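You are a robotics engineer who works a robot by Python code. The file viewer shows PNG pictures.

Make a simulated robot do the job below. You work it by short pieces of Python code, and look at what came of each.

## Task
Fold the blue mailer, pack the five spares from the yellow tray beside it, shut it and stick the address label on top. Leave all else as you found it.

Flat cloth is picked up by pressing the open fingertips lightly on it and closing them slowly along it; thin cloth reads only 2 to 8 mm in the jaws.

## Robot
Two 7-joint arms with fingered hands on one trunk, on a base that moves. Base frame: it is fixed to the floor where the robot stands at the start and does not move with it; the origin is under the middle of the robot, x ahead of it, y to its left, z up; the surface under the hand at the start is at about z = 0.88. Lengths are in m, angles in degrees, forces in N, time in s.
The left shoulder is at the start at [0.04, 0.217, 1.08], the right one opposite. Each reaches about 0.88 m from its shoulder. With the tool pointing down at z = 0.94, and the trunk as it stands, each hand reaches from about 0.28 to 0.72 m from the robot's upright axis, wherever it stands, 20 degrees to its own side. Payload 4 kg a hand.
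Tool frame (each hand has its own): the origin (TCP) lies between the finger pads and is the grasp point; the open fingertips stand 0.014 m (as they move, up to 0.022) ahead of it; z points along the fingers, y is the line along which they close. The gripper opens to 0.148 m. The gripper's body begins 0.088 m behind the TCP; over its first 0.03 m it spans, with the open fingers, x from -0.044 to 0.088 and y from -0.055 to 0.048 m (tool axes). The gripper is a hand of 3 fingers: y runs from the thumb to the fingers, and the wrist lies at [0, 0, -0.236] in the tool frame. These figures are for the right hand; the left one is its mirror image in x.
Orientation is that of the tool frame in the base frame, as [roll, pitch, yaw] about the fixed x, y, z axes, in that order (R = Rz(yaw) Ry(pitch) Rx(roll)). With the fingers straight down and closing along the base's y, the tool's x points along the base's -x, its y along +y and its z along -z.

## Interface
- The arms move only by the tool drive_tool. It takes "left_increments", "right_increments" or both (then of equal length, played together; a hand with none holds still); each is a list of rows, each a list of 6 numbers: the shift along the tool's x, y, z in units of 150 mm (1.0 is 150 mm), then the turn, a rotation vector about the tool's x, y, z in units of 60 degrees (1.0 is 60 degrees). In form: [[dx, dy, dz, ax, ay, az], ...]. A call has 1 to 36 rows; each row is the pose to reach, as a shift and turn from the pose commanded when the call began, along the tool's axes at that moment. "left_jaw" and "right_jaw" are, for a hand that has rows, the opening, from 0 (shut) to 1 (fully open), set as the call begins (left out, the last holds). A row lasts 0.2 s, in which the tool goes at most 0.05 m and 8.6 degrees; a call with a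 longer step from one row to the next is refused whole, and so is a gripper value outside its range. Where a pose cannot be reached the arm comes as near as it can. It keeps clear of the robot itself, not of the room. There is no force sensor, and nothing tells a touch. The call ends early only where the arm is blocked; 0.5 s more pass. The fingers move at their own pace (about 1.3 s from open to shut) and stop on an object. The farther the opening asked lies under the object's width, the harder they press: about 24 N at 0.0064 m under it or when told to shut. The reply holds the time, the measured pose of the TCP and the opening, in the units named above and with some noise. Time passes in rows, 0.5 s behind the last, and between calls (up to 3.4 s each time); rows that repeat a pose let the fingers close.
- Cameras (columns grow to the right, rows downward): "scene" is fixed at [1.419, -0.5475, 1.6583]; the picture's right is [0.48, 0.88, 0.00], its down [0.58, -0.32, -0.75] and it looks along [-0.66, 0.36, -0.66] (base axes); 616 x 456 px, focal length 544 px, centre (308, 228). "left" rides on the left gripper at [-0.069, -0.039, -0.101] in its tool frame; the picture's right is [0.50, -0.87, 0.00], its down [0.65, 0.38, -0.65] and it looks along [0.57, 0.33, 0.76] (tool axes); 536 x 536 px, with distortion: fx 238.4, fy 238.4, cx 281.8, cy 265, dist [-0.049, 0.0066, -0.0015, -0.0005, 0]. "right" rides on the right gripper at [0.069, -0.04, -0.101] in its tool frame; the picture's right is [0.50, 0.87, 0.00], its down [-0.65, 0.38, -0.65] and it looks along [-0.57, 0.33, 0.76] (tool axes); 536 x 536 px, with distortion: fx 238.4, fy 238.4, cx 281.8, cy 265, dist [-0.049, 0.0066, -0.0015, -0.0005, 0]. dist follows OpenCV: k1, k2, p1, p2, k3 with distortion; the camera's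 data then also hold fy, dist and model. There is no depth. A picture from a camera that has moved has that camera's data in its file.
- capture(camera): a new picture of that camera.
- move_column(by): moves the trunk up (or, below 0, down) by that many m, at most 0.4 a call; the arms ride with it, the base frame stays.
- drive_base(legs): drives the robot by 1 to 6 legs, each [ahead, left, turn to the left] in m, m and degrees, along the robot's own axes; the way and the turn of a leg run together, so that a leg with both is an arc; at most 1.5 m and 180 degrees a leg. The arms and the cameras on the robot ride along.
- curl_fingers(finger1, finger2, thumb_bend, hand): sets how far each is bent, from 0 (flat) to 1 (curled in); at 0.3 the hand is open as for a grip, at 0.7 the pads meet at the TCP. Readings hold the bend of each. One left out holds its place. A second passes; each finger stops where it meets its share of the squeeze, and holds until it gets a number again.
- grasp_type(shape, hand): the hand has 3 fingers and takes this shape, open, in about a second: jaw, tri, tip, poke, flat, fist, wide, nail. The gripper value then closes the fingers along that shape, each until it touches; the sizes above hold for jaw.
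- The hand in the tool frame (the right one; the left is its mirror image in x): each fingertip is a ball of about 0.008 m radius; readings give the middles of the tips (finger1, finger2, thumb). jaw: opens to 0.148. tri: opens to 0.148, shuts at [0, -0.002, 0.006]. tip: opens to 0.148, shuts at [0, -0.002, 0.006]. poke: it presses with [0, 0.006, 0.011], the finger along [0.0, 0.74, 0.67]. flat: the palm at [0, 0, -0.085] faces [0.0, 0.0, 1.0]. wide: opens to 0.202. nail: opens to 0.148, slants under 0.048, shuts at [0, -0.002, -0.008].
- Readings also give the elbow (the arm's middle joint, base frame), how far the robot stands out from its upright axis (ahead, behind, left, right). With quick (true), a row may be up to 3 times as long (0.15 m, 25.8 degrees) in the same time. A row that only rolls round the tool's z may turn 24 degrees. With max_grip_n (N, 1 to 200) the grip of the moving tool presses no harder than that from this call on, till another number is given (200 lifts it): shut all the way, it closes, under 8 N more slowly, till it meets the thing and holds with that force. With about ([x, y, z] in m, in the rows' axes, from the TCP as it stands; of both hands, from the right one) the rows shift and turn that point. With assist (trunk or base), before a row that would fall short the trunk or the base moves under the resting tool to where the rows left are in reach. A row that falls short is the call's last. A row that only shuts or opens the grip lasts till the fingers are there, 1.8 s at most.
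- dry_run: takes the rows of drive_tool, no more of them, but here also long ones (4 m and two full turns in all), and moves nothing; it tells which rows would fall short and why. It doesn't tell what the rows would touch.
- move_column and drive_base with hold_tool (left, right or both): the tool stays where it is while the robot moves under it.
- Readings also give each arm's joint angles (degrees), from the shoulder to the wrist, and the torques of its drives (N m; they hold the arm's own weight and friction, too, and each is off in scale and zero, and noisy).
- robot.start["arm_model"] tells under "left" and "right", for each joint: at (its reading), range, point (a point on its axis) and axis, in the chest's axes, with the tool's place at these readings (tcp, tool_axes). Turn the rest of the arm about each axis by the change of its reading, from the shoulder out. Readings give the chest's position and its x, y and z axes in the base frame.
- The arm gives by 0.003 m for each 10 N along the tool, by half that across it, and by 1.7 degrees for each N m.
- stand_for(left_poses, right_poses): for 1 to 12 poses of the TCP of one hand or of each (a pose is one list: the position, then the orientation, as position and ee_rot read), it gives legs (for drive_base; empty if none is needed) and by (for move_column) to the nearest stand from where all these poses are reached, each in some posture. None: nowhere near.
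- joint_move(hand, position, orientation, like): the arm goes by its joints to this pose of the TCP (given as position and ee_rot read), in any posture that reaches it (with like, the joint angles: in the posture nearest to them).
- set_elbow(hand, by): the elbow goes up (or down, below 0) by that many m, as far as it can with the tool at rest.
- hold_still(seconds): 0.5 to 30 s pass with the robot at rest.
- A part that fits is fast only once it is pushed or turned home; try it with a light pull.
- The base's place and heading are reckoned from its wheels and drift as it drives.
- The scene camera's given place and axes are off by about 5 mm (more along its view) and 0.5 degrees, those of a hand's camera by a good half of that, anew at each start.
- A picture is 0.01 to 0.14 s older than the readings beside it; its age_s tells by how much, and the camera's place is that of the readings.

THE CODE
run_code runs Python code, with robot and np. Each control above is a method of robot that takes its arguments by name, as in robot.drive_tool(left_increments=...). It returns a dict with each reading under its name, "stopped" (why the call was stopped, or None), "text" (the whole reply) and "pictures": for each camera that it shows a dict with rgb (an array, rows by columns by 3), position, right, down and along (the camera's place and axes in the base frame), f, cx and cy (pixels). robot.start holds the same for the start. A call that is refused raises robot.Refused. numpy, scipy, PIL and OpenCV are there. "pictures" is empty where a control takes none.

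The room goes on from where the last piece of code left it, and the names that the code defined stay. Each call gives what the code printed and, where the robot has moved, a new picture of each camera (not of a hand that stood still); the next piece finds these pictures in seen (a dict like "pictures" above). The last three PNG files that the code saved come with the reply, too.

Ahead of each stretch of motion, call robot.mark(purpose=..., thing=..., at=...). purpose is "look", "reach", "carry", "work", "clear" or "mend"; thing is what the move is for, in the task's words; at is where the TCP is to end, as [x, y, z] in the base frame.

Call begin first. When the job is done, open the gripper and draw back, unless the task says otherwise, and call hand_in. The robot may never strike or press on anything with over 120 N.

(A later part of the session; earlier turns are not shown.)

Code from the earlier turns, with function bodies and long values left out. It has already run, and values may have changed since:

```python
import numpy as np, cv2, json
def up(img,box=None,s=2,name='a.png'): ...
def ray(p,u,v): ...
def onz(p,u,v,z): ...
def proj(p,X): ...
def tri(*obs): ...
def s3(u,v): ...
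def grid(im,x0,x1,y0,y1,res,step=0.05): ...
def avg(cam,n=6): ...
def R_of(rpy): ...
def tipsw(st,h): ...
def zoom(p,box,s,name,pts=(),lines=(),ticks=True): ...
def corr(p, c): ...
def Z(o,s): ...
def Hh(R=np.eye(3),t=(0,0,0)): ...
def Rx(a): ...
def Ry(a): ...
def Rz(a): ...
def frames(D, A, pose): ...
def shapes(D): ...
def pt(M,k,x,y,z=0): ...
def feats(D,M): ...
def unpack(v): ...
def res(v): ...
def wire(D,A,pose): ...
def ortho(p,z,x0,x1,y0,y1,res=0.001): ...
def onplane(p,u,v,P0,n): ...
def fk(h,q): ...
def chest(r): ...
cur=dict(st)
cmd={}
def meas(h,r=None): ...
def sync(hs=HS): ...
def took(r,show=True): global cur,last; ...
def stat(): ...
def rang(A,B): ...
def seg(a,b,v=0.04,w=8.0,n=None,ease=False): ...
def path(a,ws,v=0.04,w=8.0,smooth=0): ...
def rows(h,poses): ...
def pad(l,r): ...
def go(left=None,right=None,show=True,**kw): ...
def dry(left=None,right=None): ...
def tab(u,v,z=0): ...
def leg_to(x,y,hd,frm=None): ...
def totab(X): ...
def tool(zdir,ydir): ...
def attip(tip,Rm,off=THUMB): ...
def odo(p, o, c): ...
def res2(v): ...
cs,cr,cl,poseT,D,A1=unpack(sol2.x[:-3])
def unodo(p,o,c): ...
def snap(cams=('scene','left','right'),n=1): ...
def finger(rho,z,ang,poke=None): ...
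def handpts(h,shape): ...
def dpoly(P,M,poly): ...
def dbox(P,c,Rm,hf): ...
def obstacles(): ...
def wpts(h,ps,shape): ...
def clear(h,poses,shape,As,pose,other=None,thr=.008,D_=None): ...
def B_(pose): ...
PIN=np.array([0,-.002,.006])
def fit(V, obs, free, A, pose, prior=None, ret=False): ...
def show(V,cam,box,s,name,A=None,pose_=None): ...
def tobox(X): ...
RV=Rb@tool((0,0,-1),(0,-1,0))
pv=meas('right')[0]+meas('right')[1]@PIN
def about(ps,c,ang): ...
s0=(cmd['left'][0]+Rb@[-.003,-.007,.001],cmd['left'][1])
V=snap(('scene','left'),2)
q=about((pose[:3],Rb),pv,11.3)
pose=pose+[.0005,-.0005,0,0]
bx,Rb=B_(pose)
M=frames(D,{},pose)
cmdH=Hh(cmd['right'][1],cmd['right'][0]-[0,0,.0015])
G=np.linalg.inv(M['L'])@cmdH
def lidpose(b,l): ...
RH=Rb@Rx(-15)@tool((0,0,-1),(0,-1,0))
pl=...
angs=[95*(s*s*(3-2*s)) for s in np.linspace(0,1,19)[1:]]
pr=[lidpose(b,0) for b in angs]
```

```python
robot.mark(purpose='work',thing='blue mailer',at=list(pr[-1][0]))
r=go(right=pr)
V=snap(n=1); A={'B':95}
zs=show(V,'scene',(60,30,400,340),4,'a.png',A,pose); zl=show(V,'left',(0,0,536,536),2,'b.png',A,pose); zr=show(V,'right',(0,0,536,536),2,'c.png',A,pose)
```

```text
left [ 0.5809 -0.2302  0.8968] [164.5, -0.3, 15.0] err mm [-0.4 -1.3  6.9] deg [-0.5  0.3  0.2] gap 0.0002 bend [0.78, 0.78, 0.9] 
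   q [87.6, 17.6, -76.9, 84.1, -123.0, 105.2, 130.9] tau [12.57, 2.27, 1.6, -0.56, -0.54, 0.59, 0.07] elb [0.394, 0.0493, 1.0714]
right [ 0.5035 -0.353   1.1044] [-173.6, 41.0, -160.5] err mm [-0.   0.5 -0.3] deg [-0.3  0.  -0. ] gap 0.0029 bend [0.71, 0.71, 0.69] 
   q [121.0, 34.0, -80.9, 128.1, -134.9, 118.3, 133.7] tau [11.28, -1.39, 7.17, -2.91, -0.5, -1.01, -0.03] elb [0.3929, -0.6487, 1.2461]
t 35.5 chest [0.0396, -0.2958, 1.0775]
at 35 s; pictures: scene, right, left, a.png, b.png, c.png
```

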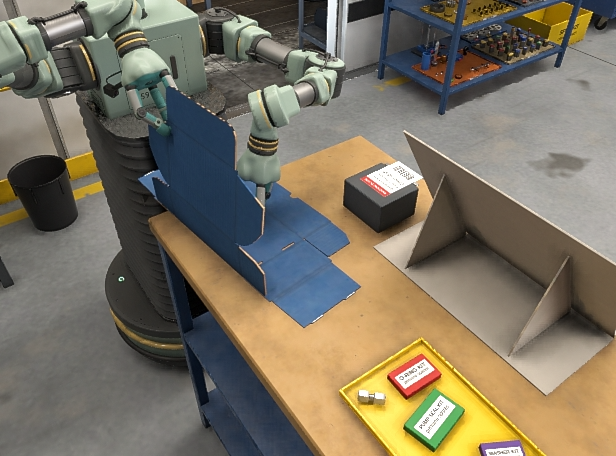

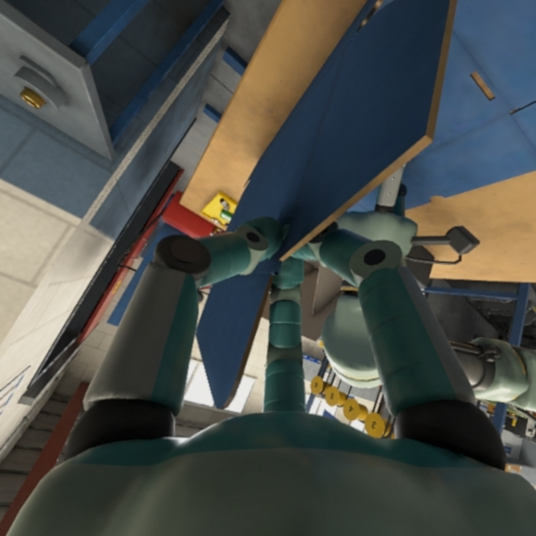

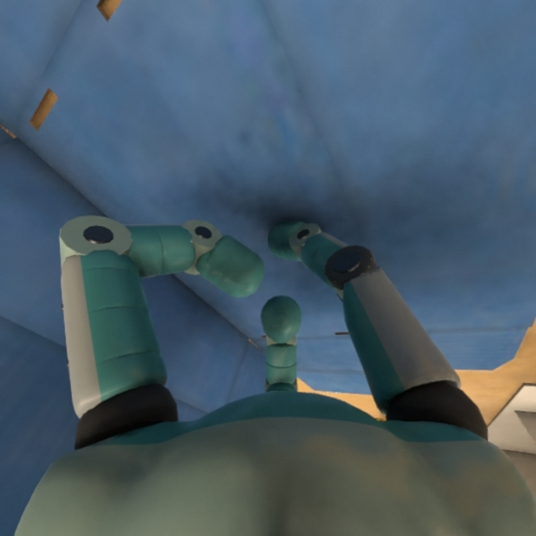

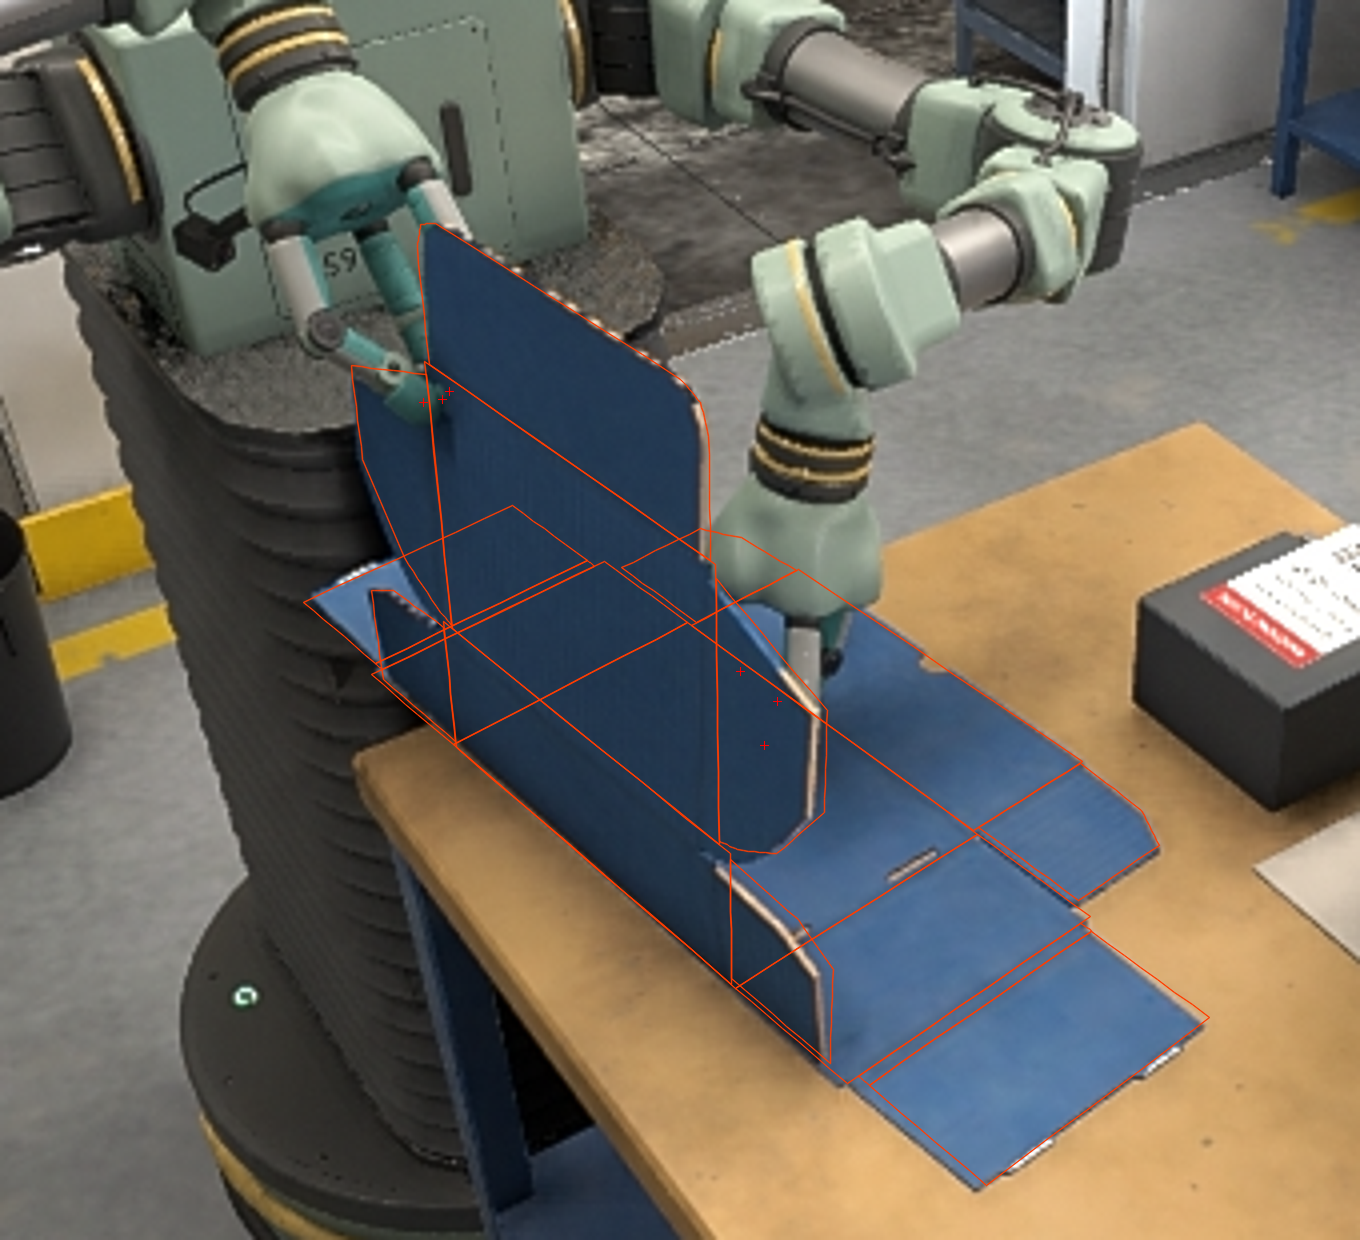

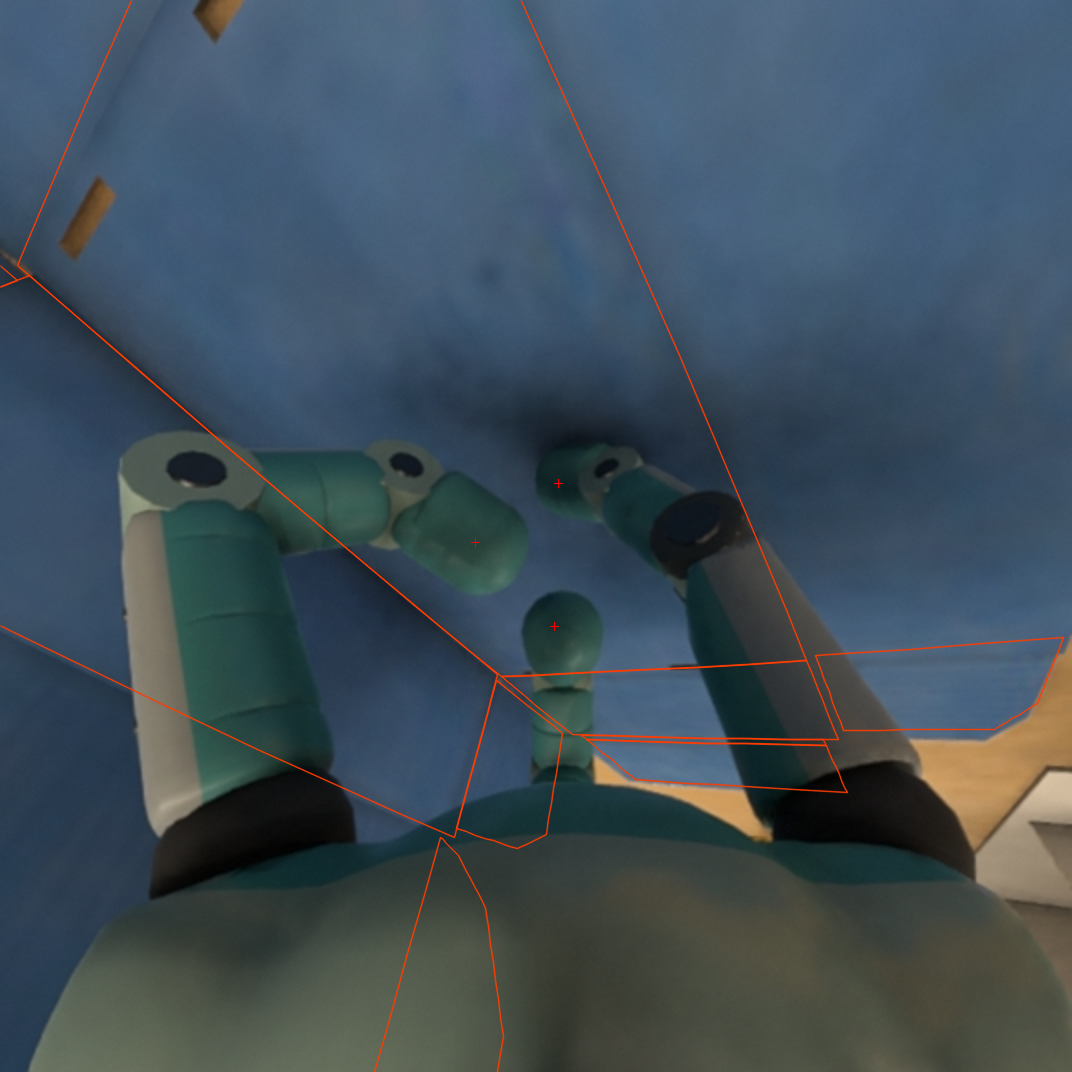

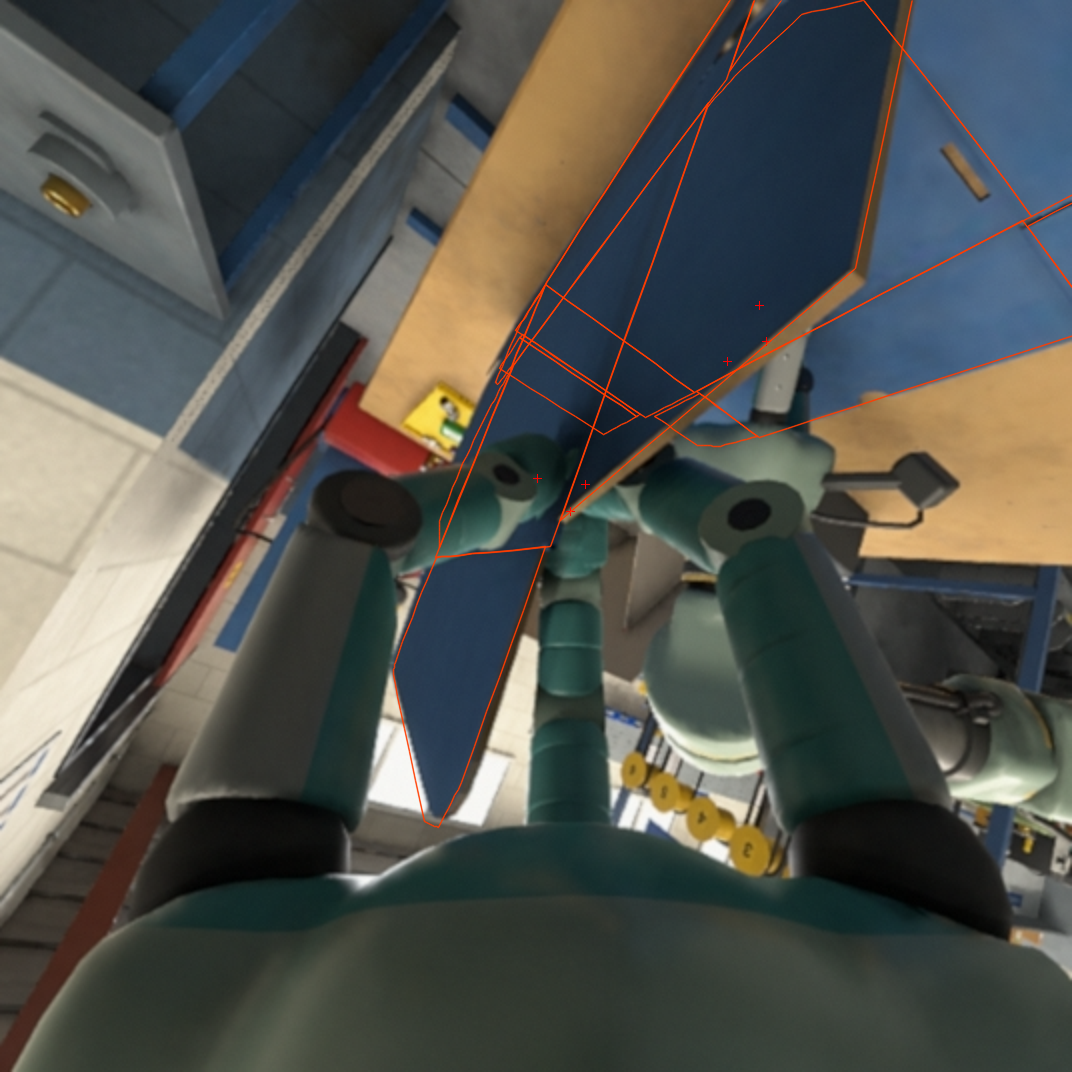

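```python
sched=[(93,-2),(90,-6),(88,-12),(89,-18),(91,-24),(94,-30),(97,-35)]
pr=[lidpose(b,l) for b,l in sched]
robot.mark(purpose='work',thing='blue mailer',at=list(pr[-1][0]))
r=go(right=pr)
V=snap(n=1); A={'B':97,'L':-35}
zs=show(V,'scene',(60,30,400,340),4,'a.png',A,pose); zl=show(V,'left',(0,0,536,536),2,'b.png',A,pose); zr=show(V,'right',(0,0,536,536),2,'c.png',A,pose)
```

```text
left [ 0.5799 -0.2307  0.8965] [164.6, -0.4, 15.0] err mm [-1.4 -1.8  6.6] deg [-0.4  0.4  0.2] gap 0.0002 bend [0.78, 0.78, 0.88] 
   q [87.5, 17.6, -77.0, 83.8, -123.0, 105.1, 130.7] tau [13.76, 1.81, 1.18, -0.6, -0.08, 0.65, 0.01] elb [0.3959, 0.0507, 1.0699]
right [ 0.5242 -0.4296  1.0969] [144.3, 36.2, 172.4] err mm [ 1.  -3.2  7.7] deg [-0.2 -0.7 -0.1] gap 0.0028 bend [0.71, 0.71, 0.69] 
   q [96.3, 60.5, -57.4, 128.9, -118.9, 92.0, 137.5] tau [5.28, -2.12, 1.07, 0.28, 1.14, 0.71, 0.11] elb [0.3365, -0.7854, 1.1188]
t 37.4 chest [0.0382, -0.2981, 1.0772]
at 37 s; pictures: scene, right, a.png, b.png, c.png
```

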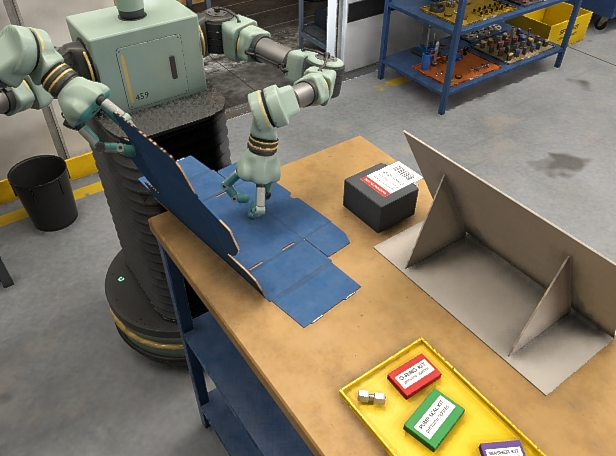

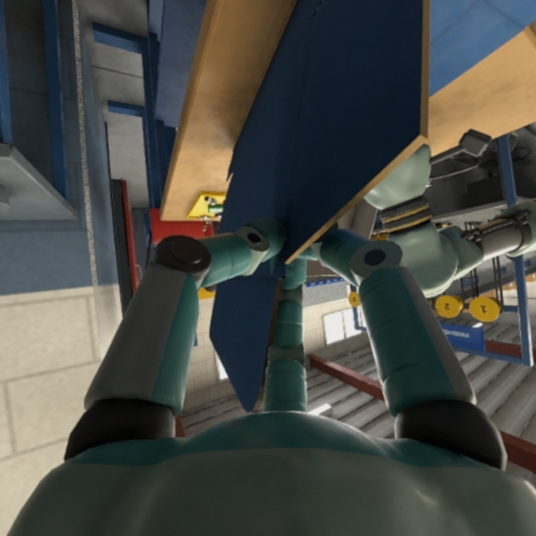

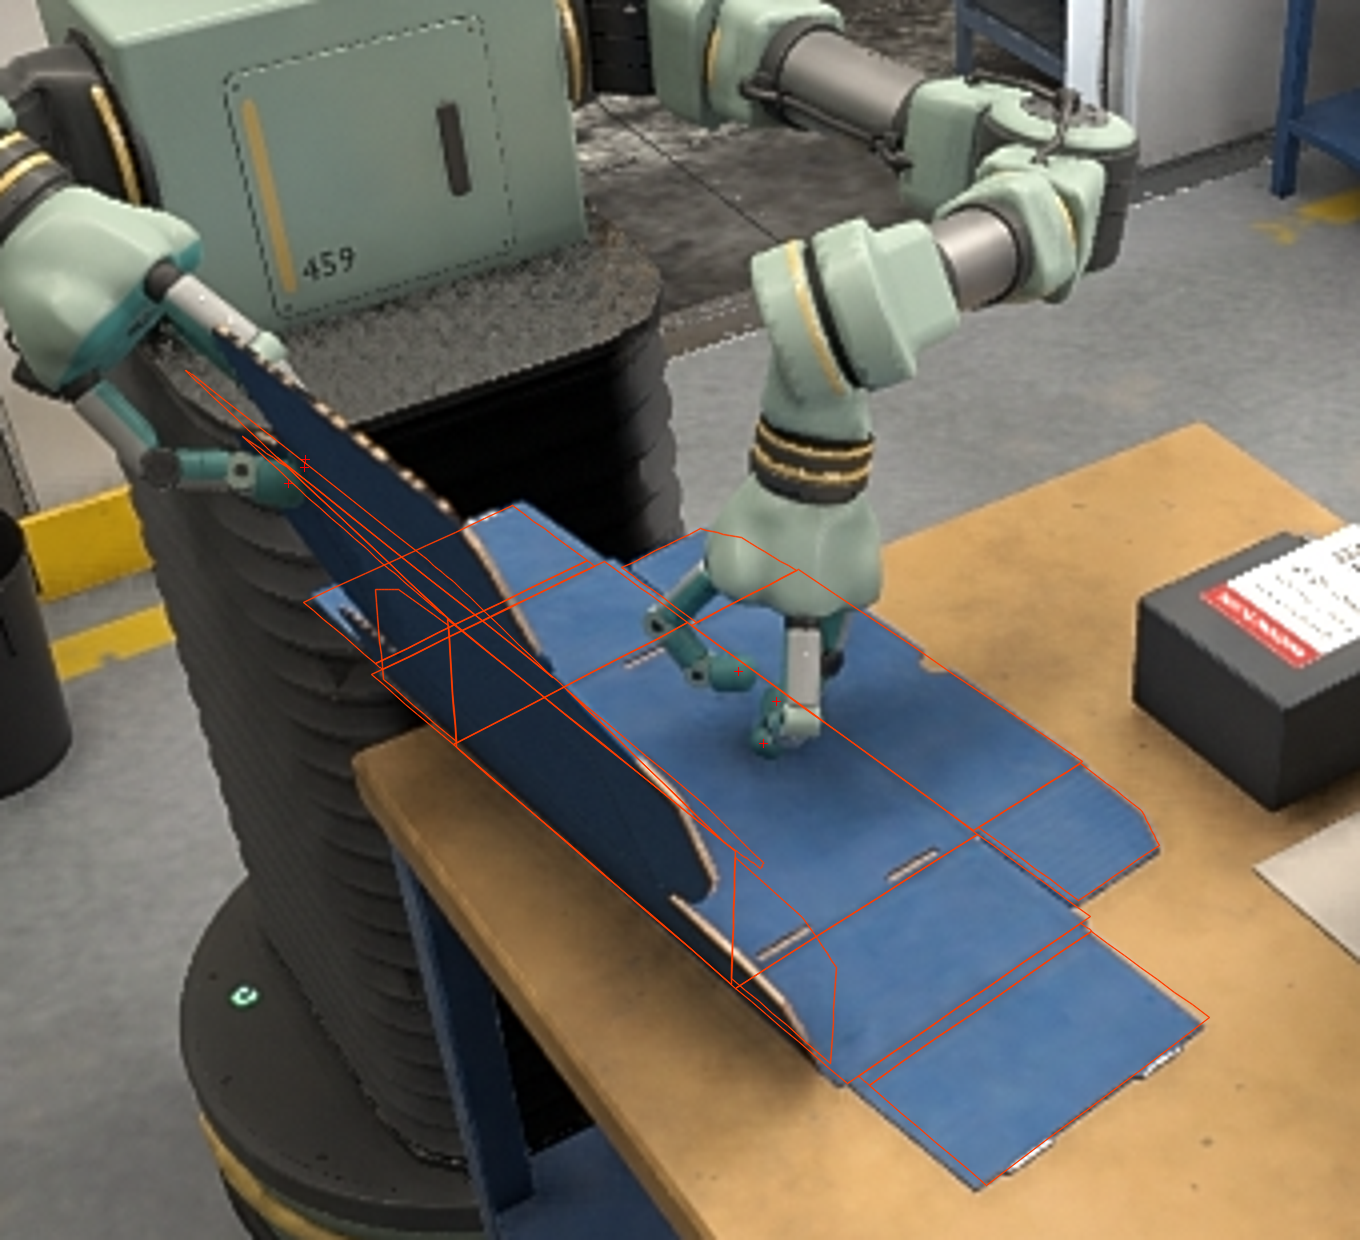

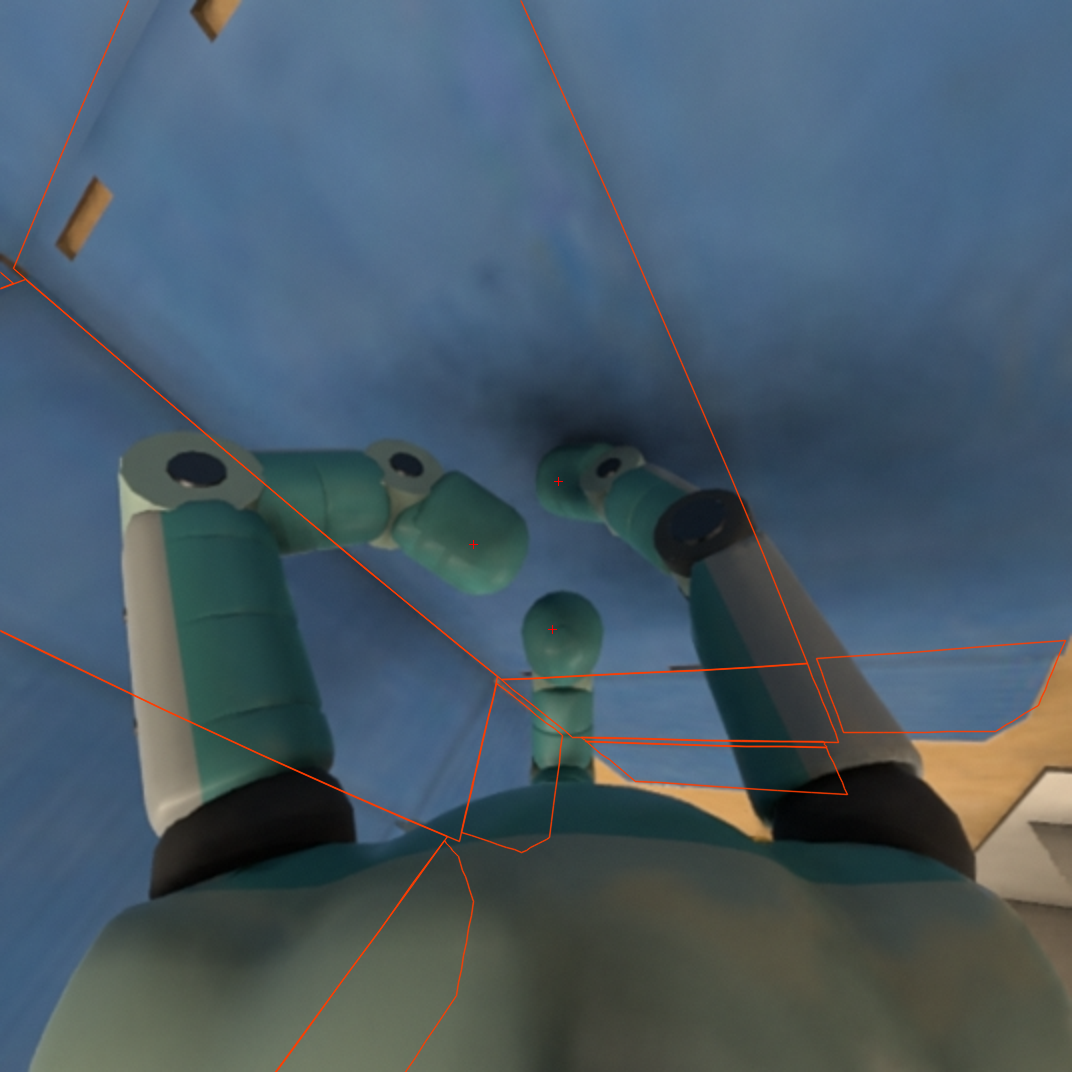

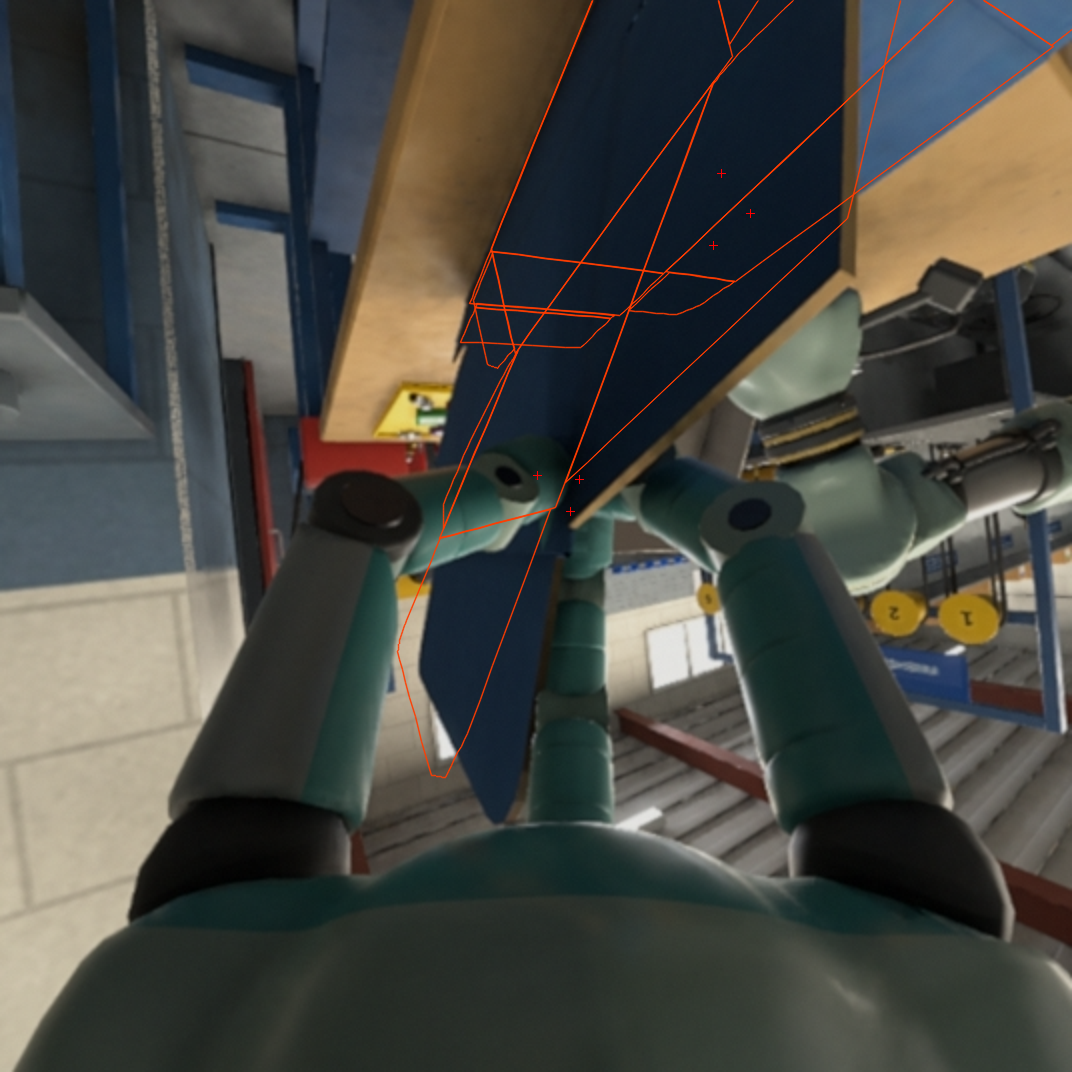

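```python
pm,Rm=meas('right'); q=tobox(pm+Rm@PIN); print(q,np.hypot(q[1]+.08,q[2]),np.degrees(np.arctan2(q[2],-(q[1]+.08))))
print('old r',D['hb']+(G@np.r_[PIN,1])[1], (G@np.r_[PIN,1]))
G[1,3]-=.001
sched=[77,82,89,96,102,107,110,110]
pr=[lidpose(b,0) for b in sched]
pl=[(cmd['left'][0]+[0,0,.002],cmd['left'][1])]
clear('left',pl*len(pr),'poke',[{'B':b} for b in sched],pose,('right',pr,0.)); dry(pl,pr)
robot.mark(purpose='work',thing='blue mailer',at=list(pr[-1][0]))
r=go(pl,pr[:-1])
r=go(right=[lidpose(b,0) for b in(109,106,102,98,95,94)],right_jaw=.6)
V=snap(n=1); A={'B':90}
zs=show(V,'scene',(60,30,400,340),4,'a.png',A,pose); zr=show(V,'right',(0,0,536,536),2,'c.png',A,pose)
```

```text
[-0.1034 -0.1379  0.2094] 0.217275606555147 74.55229027765584
old r 0.21856924862027544 [ 0.1036  0.136  -0.0008  1.    ]
   left ('thumb', 'base') min -2.8 mm at 0 rows 0 - 7
   left ('thumb', 'table') min -0.2 mm at 0 rows 0 - 7
dry: every row is in reach
left fingertips at the last pose, as now bent (base frame): [[0.564, -0.233, 0.925], [0.596, -0.226, 0.925], [0.581, -0.23, 0.886]]
right fingertips at the last pose, as now bent (base frame): [[0.489, -0.297, 1.083], [0.495, -0.291, 1.089], [0.495, -0.305, 1.09]]
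Traceback (most recent call last):
  File "code27", line 10, in <module>
    r=go(pl,pr[:-1])
  File "code8", line 53, in go
    r=robot.drive_tool(**a,**kw); kw={}
Refused: row 1 steps farther than a row can; nothing moved
at 37 s; pictures: scene
```

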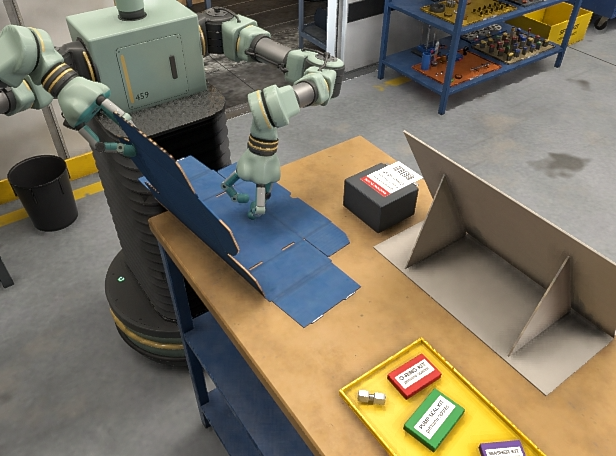

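```python
pr=path(cmd['right'],[lidpose(b,0) for b in sched[:-1]])
r=go(pl,pr)
r=go(right=[lidpose(b,0) for b in(109,106,102,98,95,94)],right_jaw=.6)
V=snap(n=1); A={'B':90}
zs=show(V,'scene',(60,30,400,340),4,'a.png',A,pose); zr=show(V,'right',(0,0,536,536),2,'c.png',A,pose)
```

```text
left [ 0.5808 -0.2283  0.8971] [164.5, -0.1, 15.0] err mm [-0.5  0.6  5.2] deg [-0.5  0.1  0.1] gap 0.0002 bend [0.78, 0.78, 0.91] 
   q [87.4, 17.6, -77.0, 84.1, -123.1, 105.1, 131.0] tau [14.97, 2.56, 2.23, -0.54, -0.36, 0.49, 0.03] elb [0.3912, 0.0469, 1.0749]
right [ 0.4918 -0.2983  1.0927] [-154.1, 38.5, -148.5] err mm [3.  0.7 1.8] deg [ 0.2 -0.1  0.3] gap 0.0026 bend [0.71, 0.71, 0.69] 
   q [126.2, 16.5, -90.1, 124.1, -140.1, 126.8, 133.6] tau [10.74, 1.04, 5.84, -1.74, -0.17, -0.15, 0.04] elb [0.3975, -0.5495, 1.2943]
t 39.5 chest [0.0397, -0.2956, 1.081]
left [ 0.5809 -0.2288  0.897 ] [164.6, -0.2, 15.0] err mm [-0.4  0.1  5.1] deg [-0.4  0.2  0.1] gap 0.0002 bend [0.78, 0.78, 0.88] 
   q [87.3, 17.6, -77.0, 84.1, -123.2, 105.0, 131.0] tau [14.52, 1.05, 2.75, -0.41, -0.25, 0.58, 0.01] elb [0.3912, 0.0469, 1.0749]
right [ 0.506  -0.3566  1.1043] [-174.9, 41.2, -161.6] err mm [1.4 0.7 0.2] deg [-0.1 -0.1  0.2] gap 0.0939 bend [0.46, 0.46, 0.44] 
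   q [119.2, 34.8, -79.3, 128.8, -136.5, 119.4, 133.4] tau [10.64, -1.5, 5.44, -2.37, -0.31, -0.54, -0.03] elb [0.3954, -0.6554, 1.2393]
t 41.3 chest [0.0401, -0.2962, 1.0808]
at 42 s; pictures: scene, right, a.png, c.png
```

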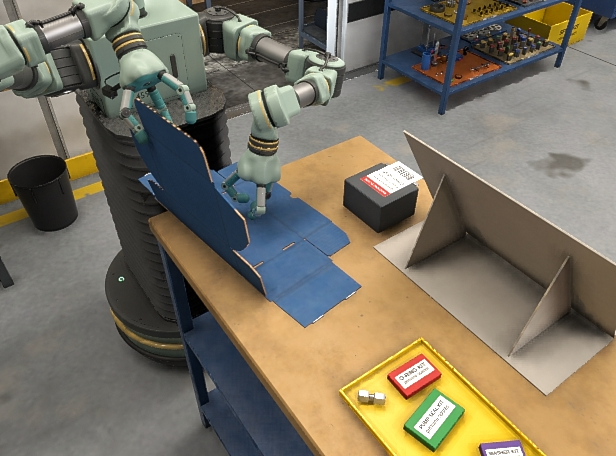

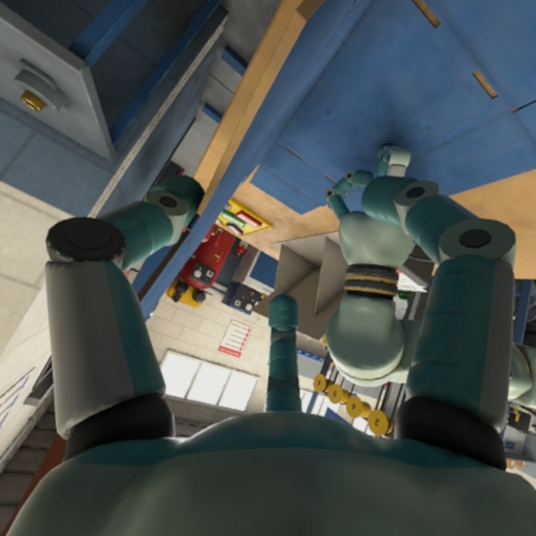

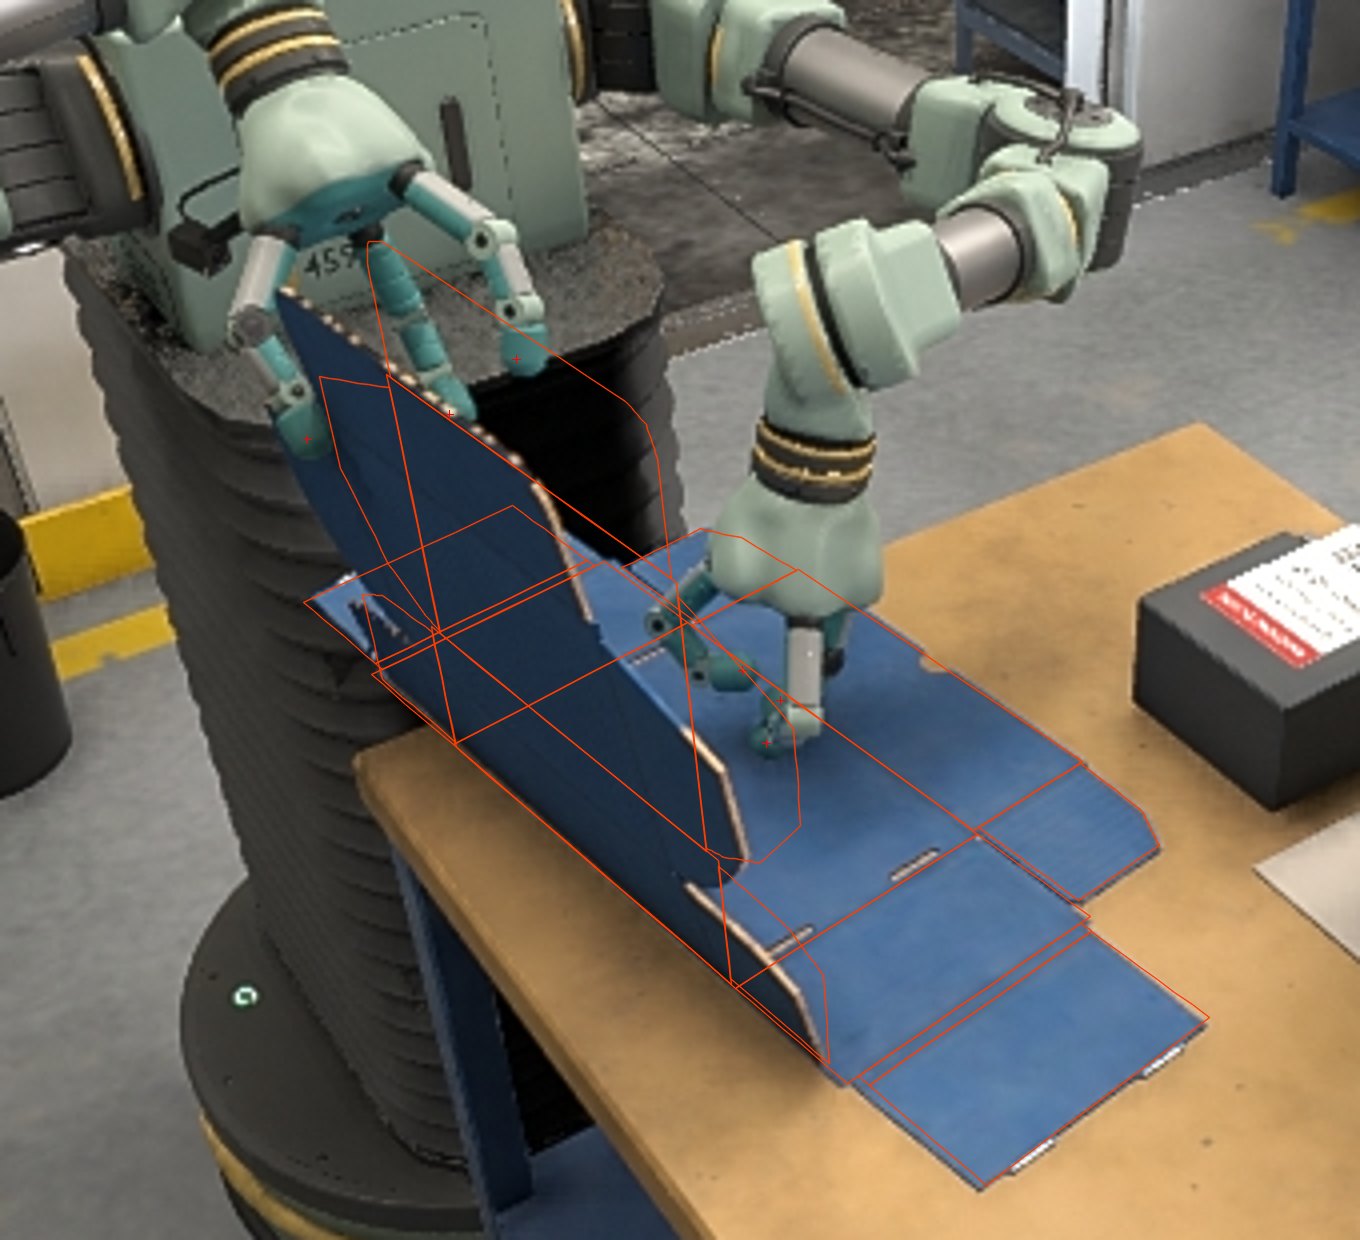

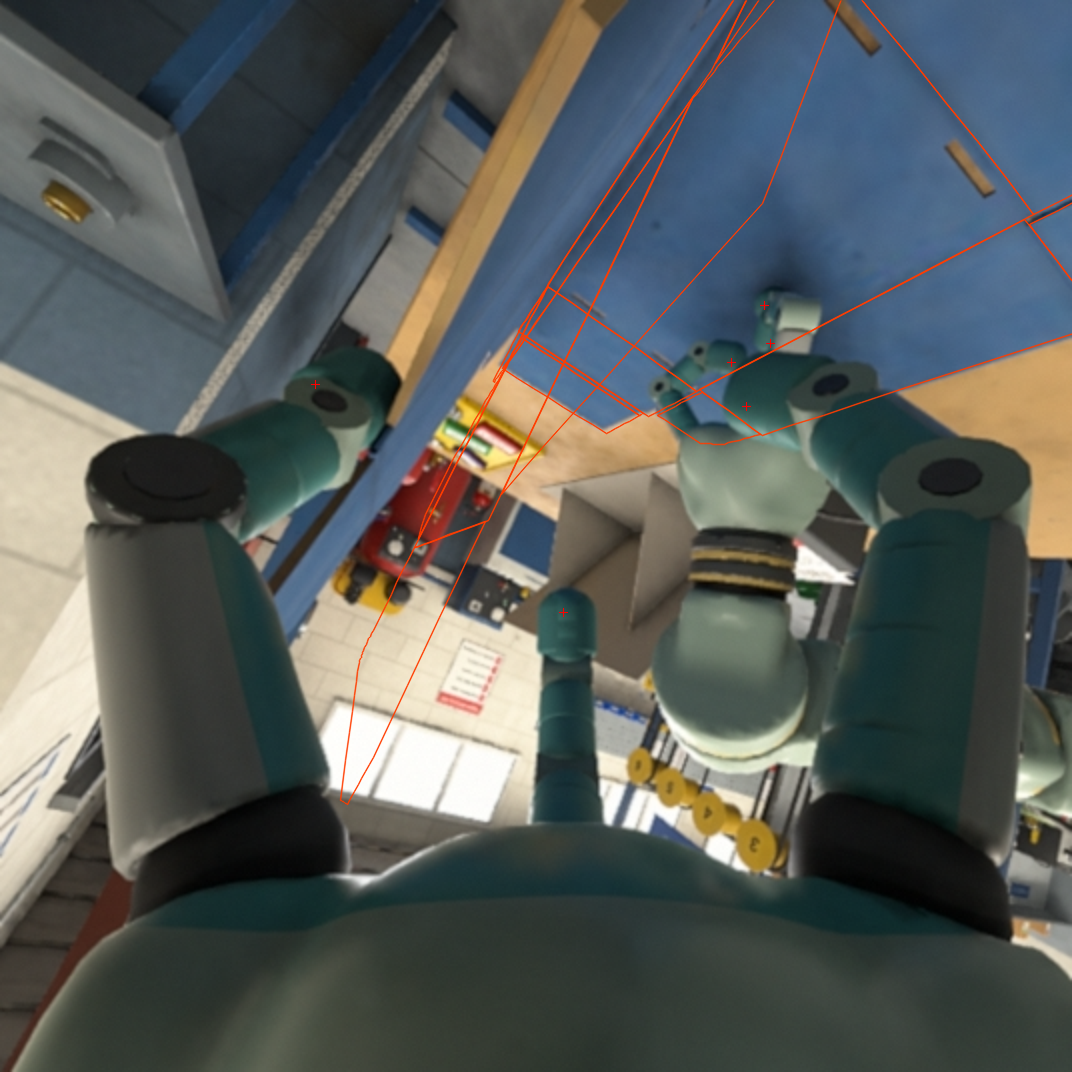

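```python
robot.mark(purpose='clear',thing='blue mailer',at=list(lidpose(74,0)[0]))
r=go(right=[lidpose(b,0) for b in(91,87,82,78,75,74)])
V=snap(('scene','right'),n=1); A={'B':62}
zs=show(V,'scene',(60,30,400,340),4,'a.png',A,pose); zr=show(V,'right',(0,0,536,536),2,'c.png',A,pose)
```

```text
left [ 0.5808 -0.2285  0.8971] [164.6, -0.2, 15.1] err mm [-0.5  0.4  5.2] deg [-0.4  0.2  0. ] gap 0.0002 bend [0.78, 0.78, 0.9] 
   q [87.3, 17.7, -77.0, 84.1, -123.1, 105.1, 130.9] tau [14.55, 0.93, 2.73, -0.77, -0.09, 0.32, 0.04] elb [0.3912, 0.0469, 1.0749]
right [ 0.5243 -0.4301  1.0958] [159.2, 39.2, -178.5] err mm [-0.2  1.3 -0.6] deg [0.1 0.1 0. ] gap 0.089 bend [0.46, 0.46, 0.46] 
   q [103.6, 56.2, -63.9, 129.2, -125.7, 103.2, 131.2] tau [9.49, -1.06, 5.93, -2.16, -0.13, -0.96, -0.05] elb [0.3513, -0.7675, 1.1473]
t 43.6 chest [0.0399, -0.2966, 1.0808]
at 44 s; pictures: scene, right, a.png, c.png
```

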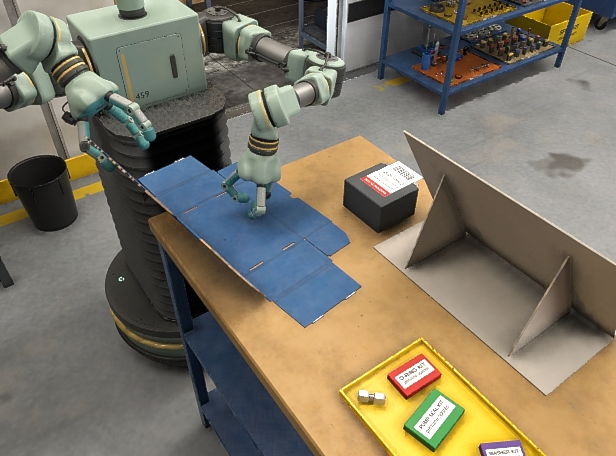

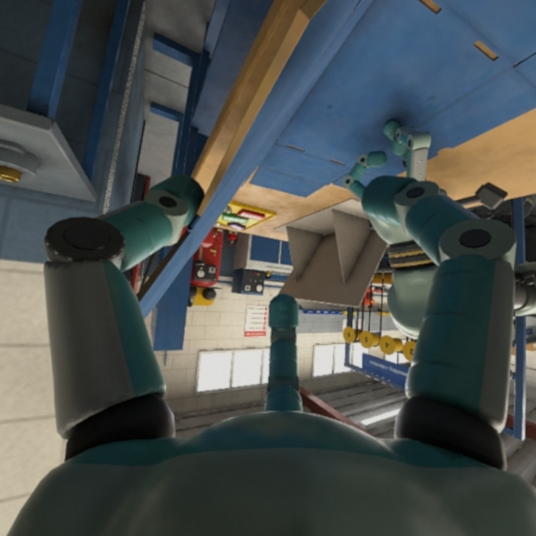

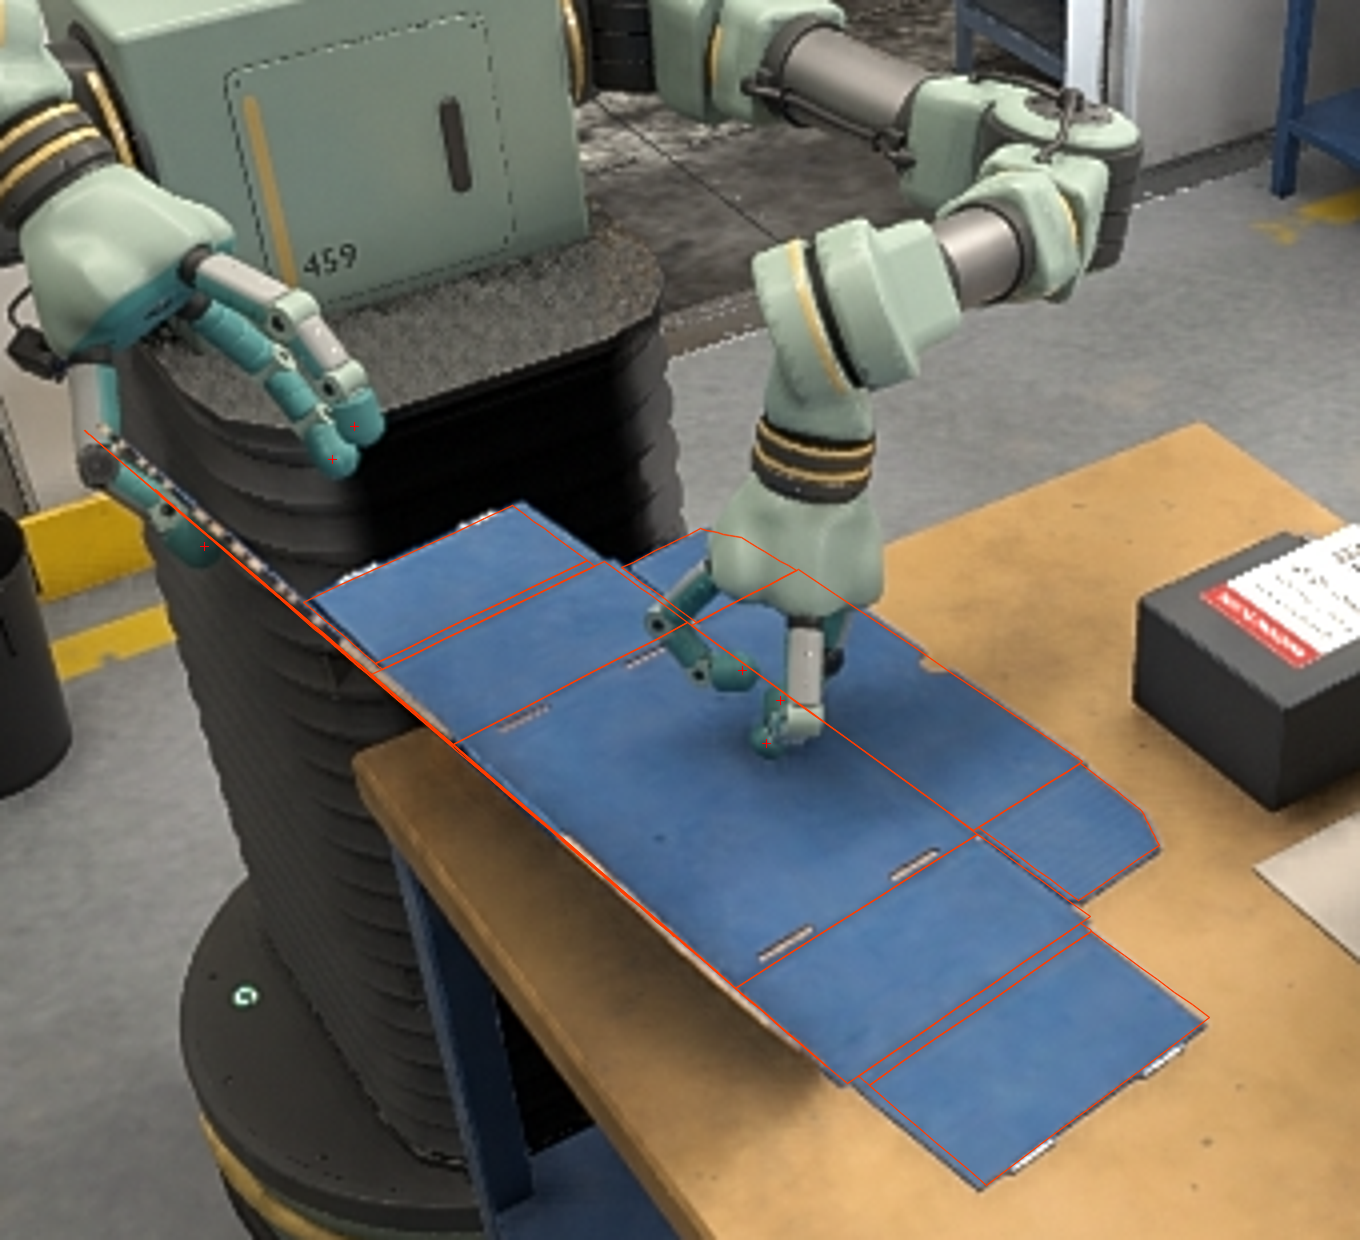

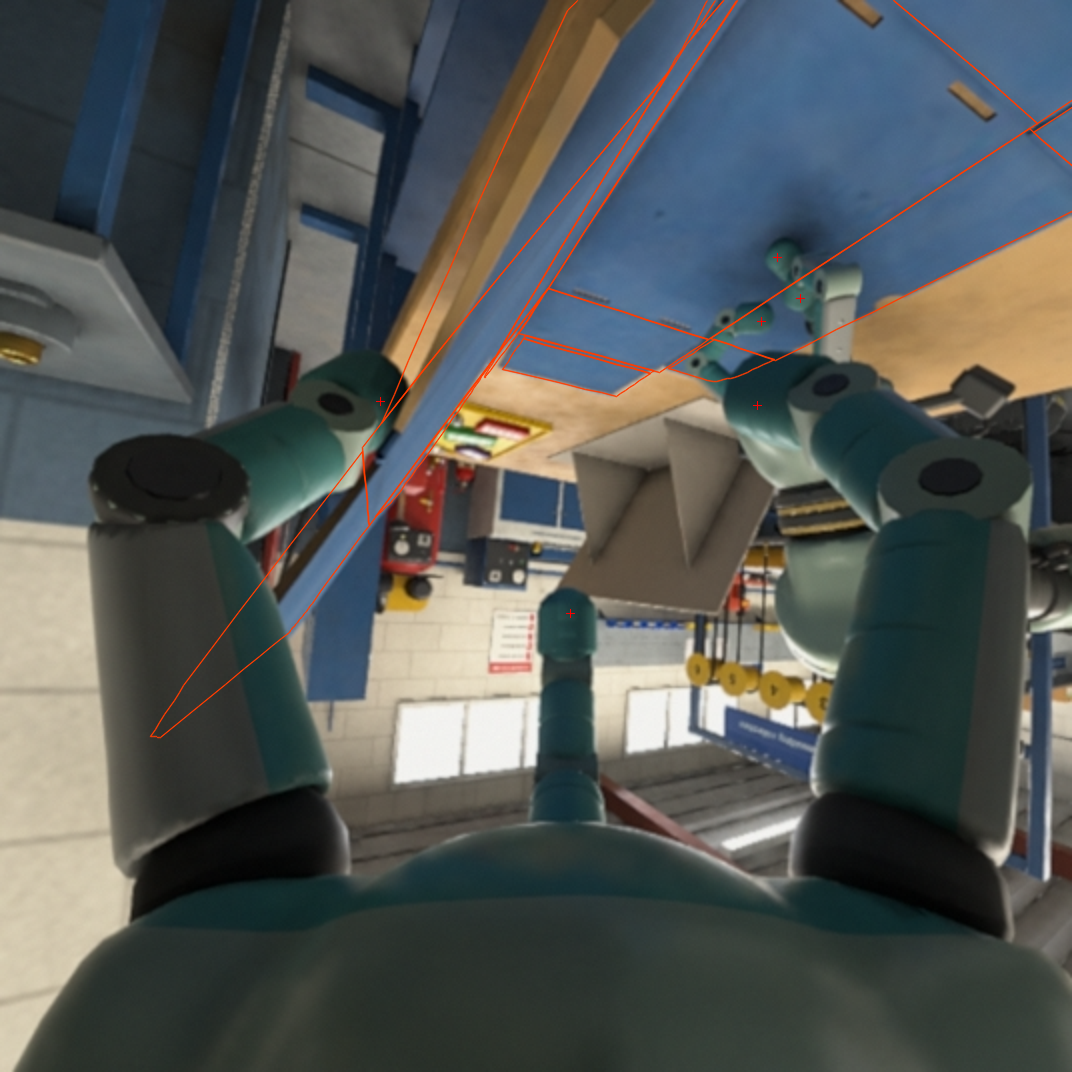

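```python
robot.mark(purpose='clear',thing='blue mailer',at=list(lidpose(45,0)[0]))
r=go(right=[lidpose(b,0) for b in(72,68,63,58,53,49,46,45)])
V=snap(('scene','right'),n=1); A={'B':33}
zs=show(V,'scene',(0,80,400,380),4,'a.png',A,pose); zr=show(V,'right',(0,0,536,536),2,'c.png',A,pose)
```

```text
left [ 0.5808 -0.2285  0.8971] [164.6, -0.2, 15.1] err mm [-0.5  0.4  5.2] deg [-0.4  0.2  0. ] gap 0.0002 bend [0.78, 0.78, 0.9] 
   q [87.6, 17.7, -77.0, 83.9, -123.0, 105.2, 130.8] tau [14.65, 0.35, 1.99, -0.48, -0.02, 0.35, -0.02] elb [0.3906, 0.0521, 1.0684]
right [ 0.5502 -0.523   1.0409] [126.8, 27.7, 163.4] err mm [0.6 1.2 0.4] deg [-0.2  0.1  0. ] gap 0.0889 bend [0.46, 0.46, 0.46] 
   q [73.6, 81.0, -53.2, 119.5, -89.5, 60.6, 120.6] tau [7.45, 4.58, 7.15, -0.41, 0.13, -0.78, 0.02] elb [0.2257, -0.8504, 1.0737]
t 45.8 chest [0.0393, -0.2972, 1.0784]
at 46 s; pictures: scene, right, a.png, c.png
```

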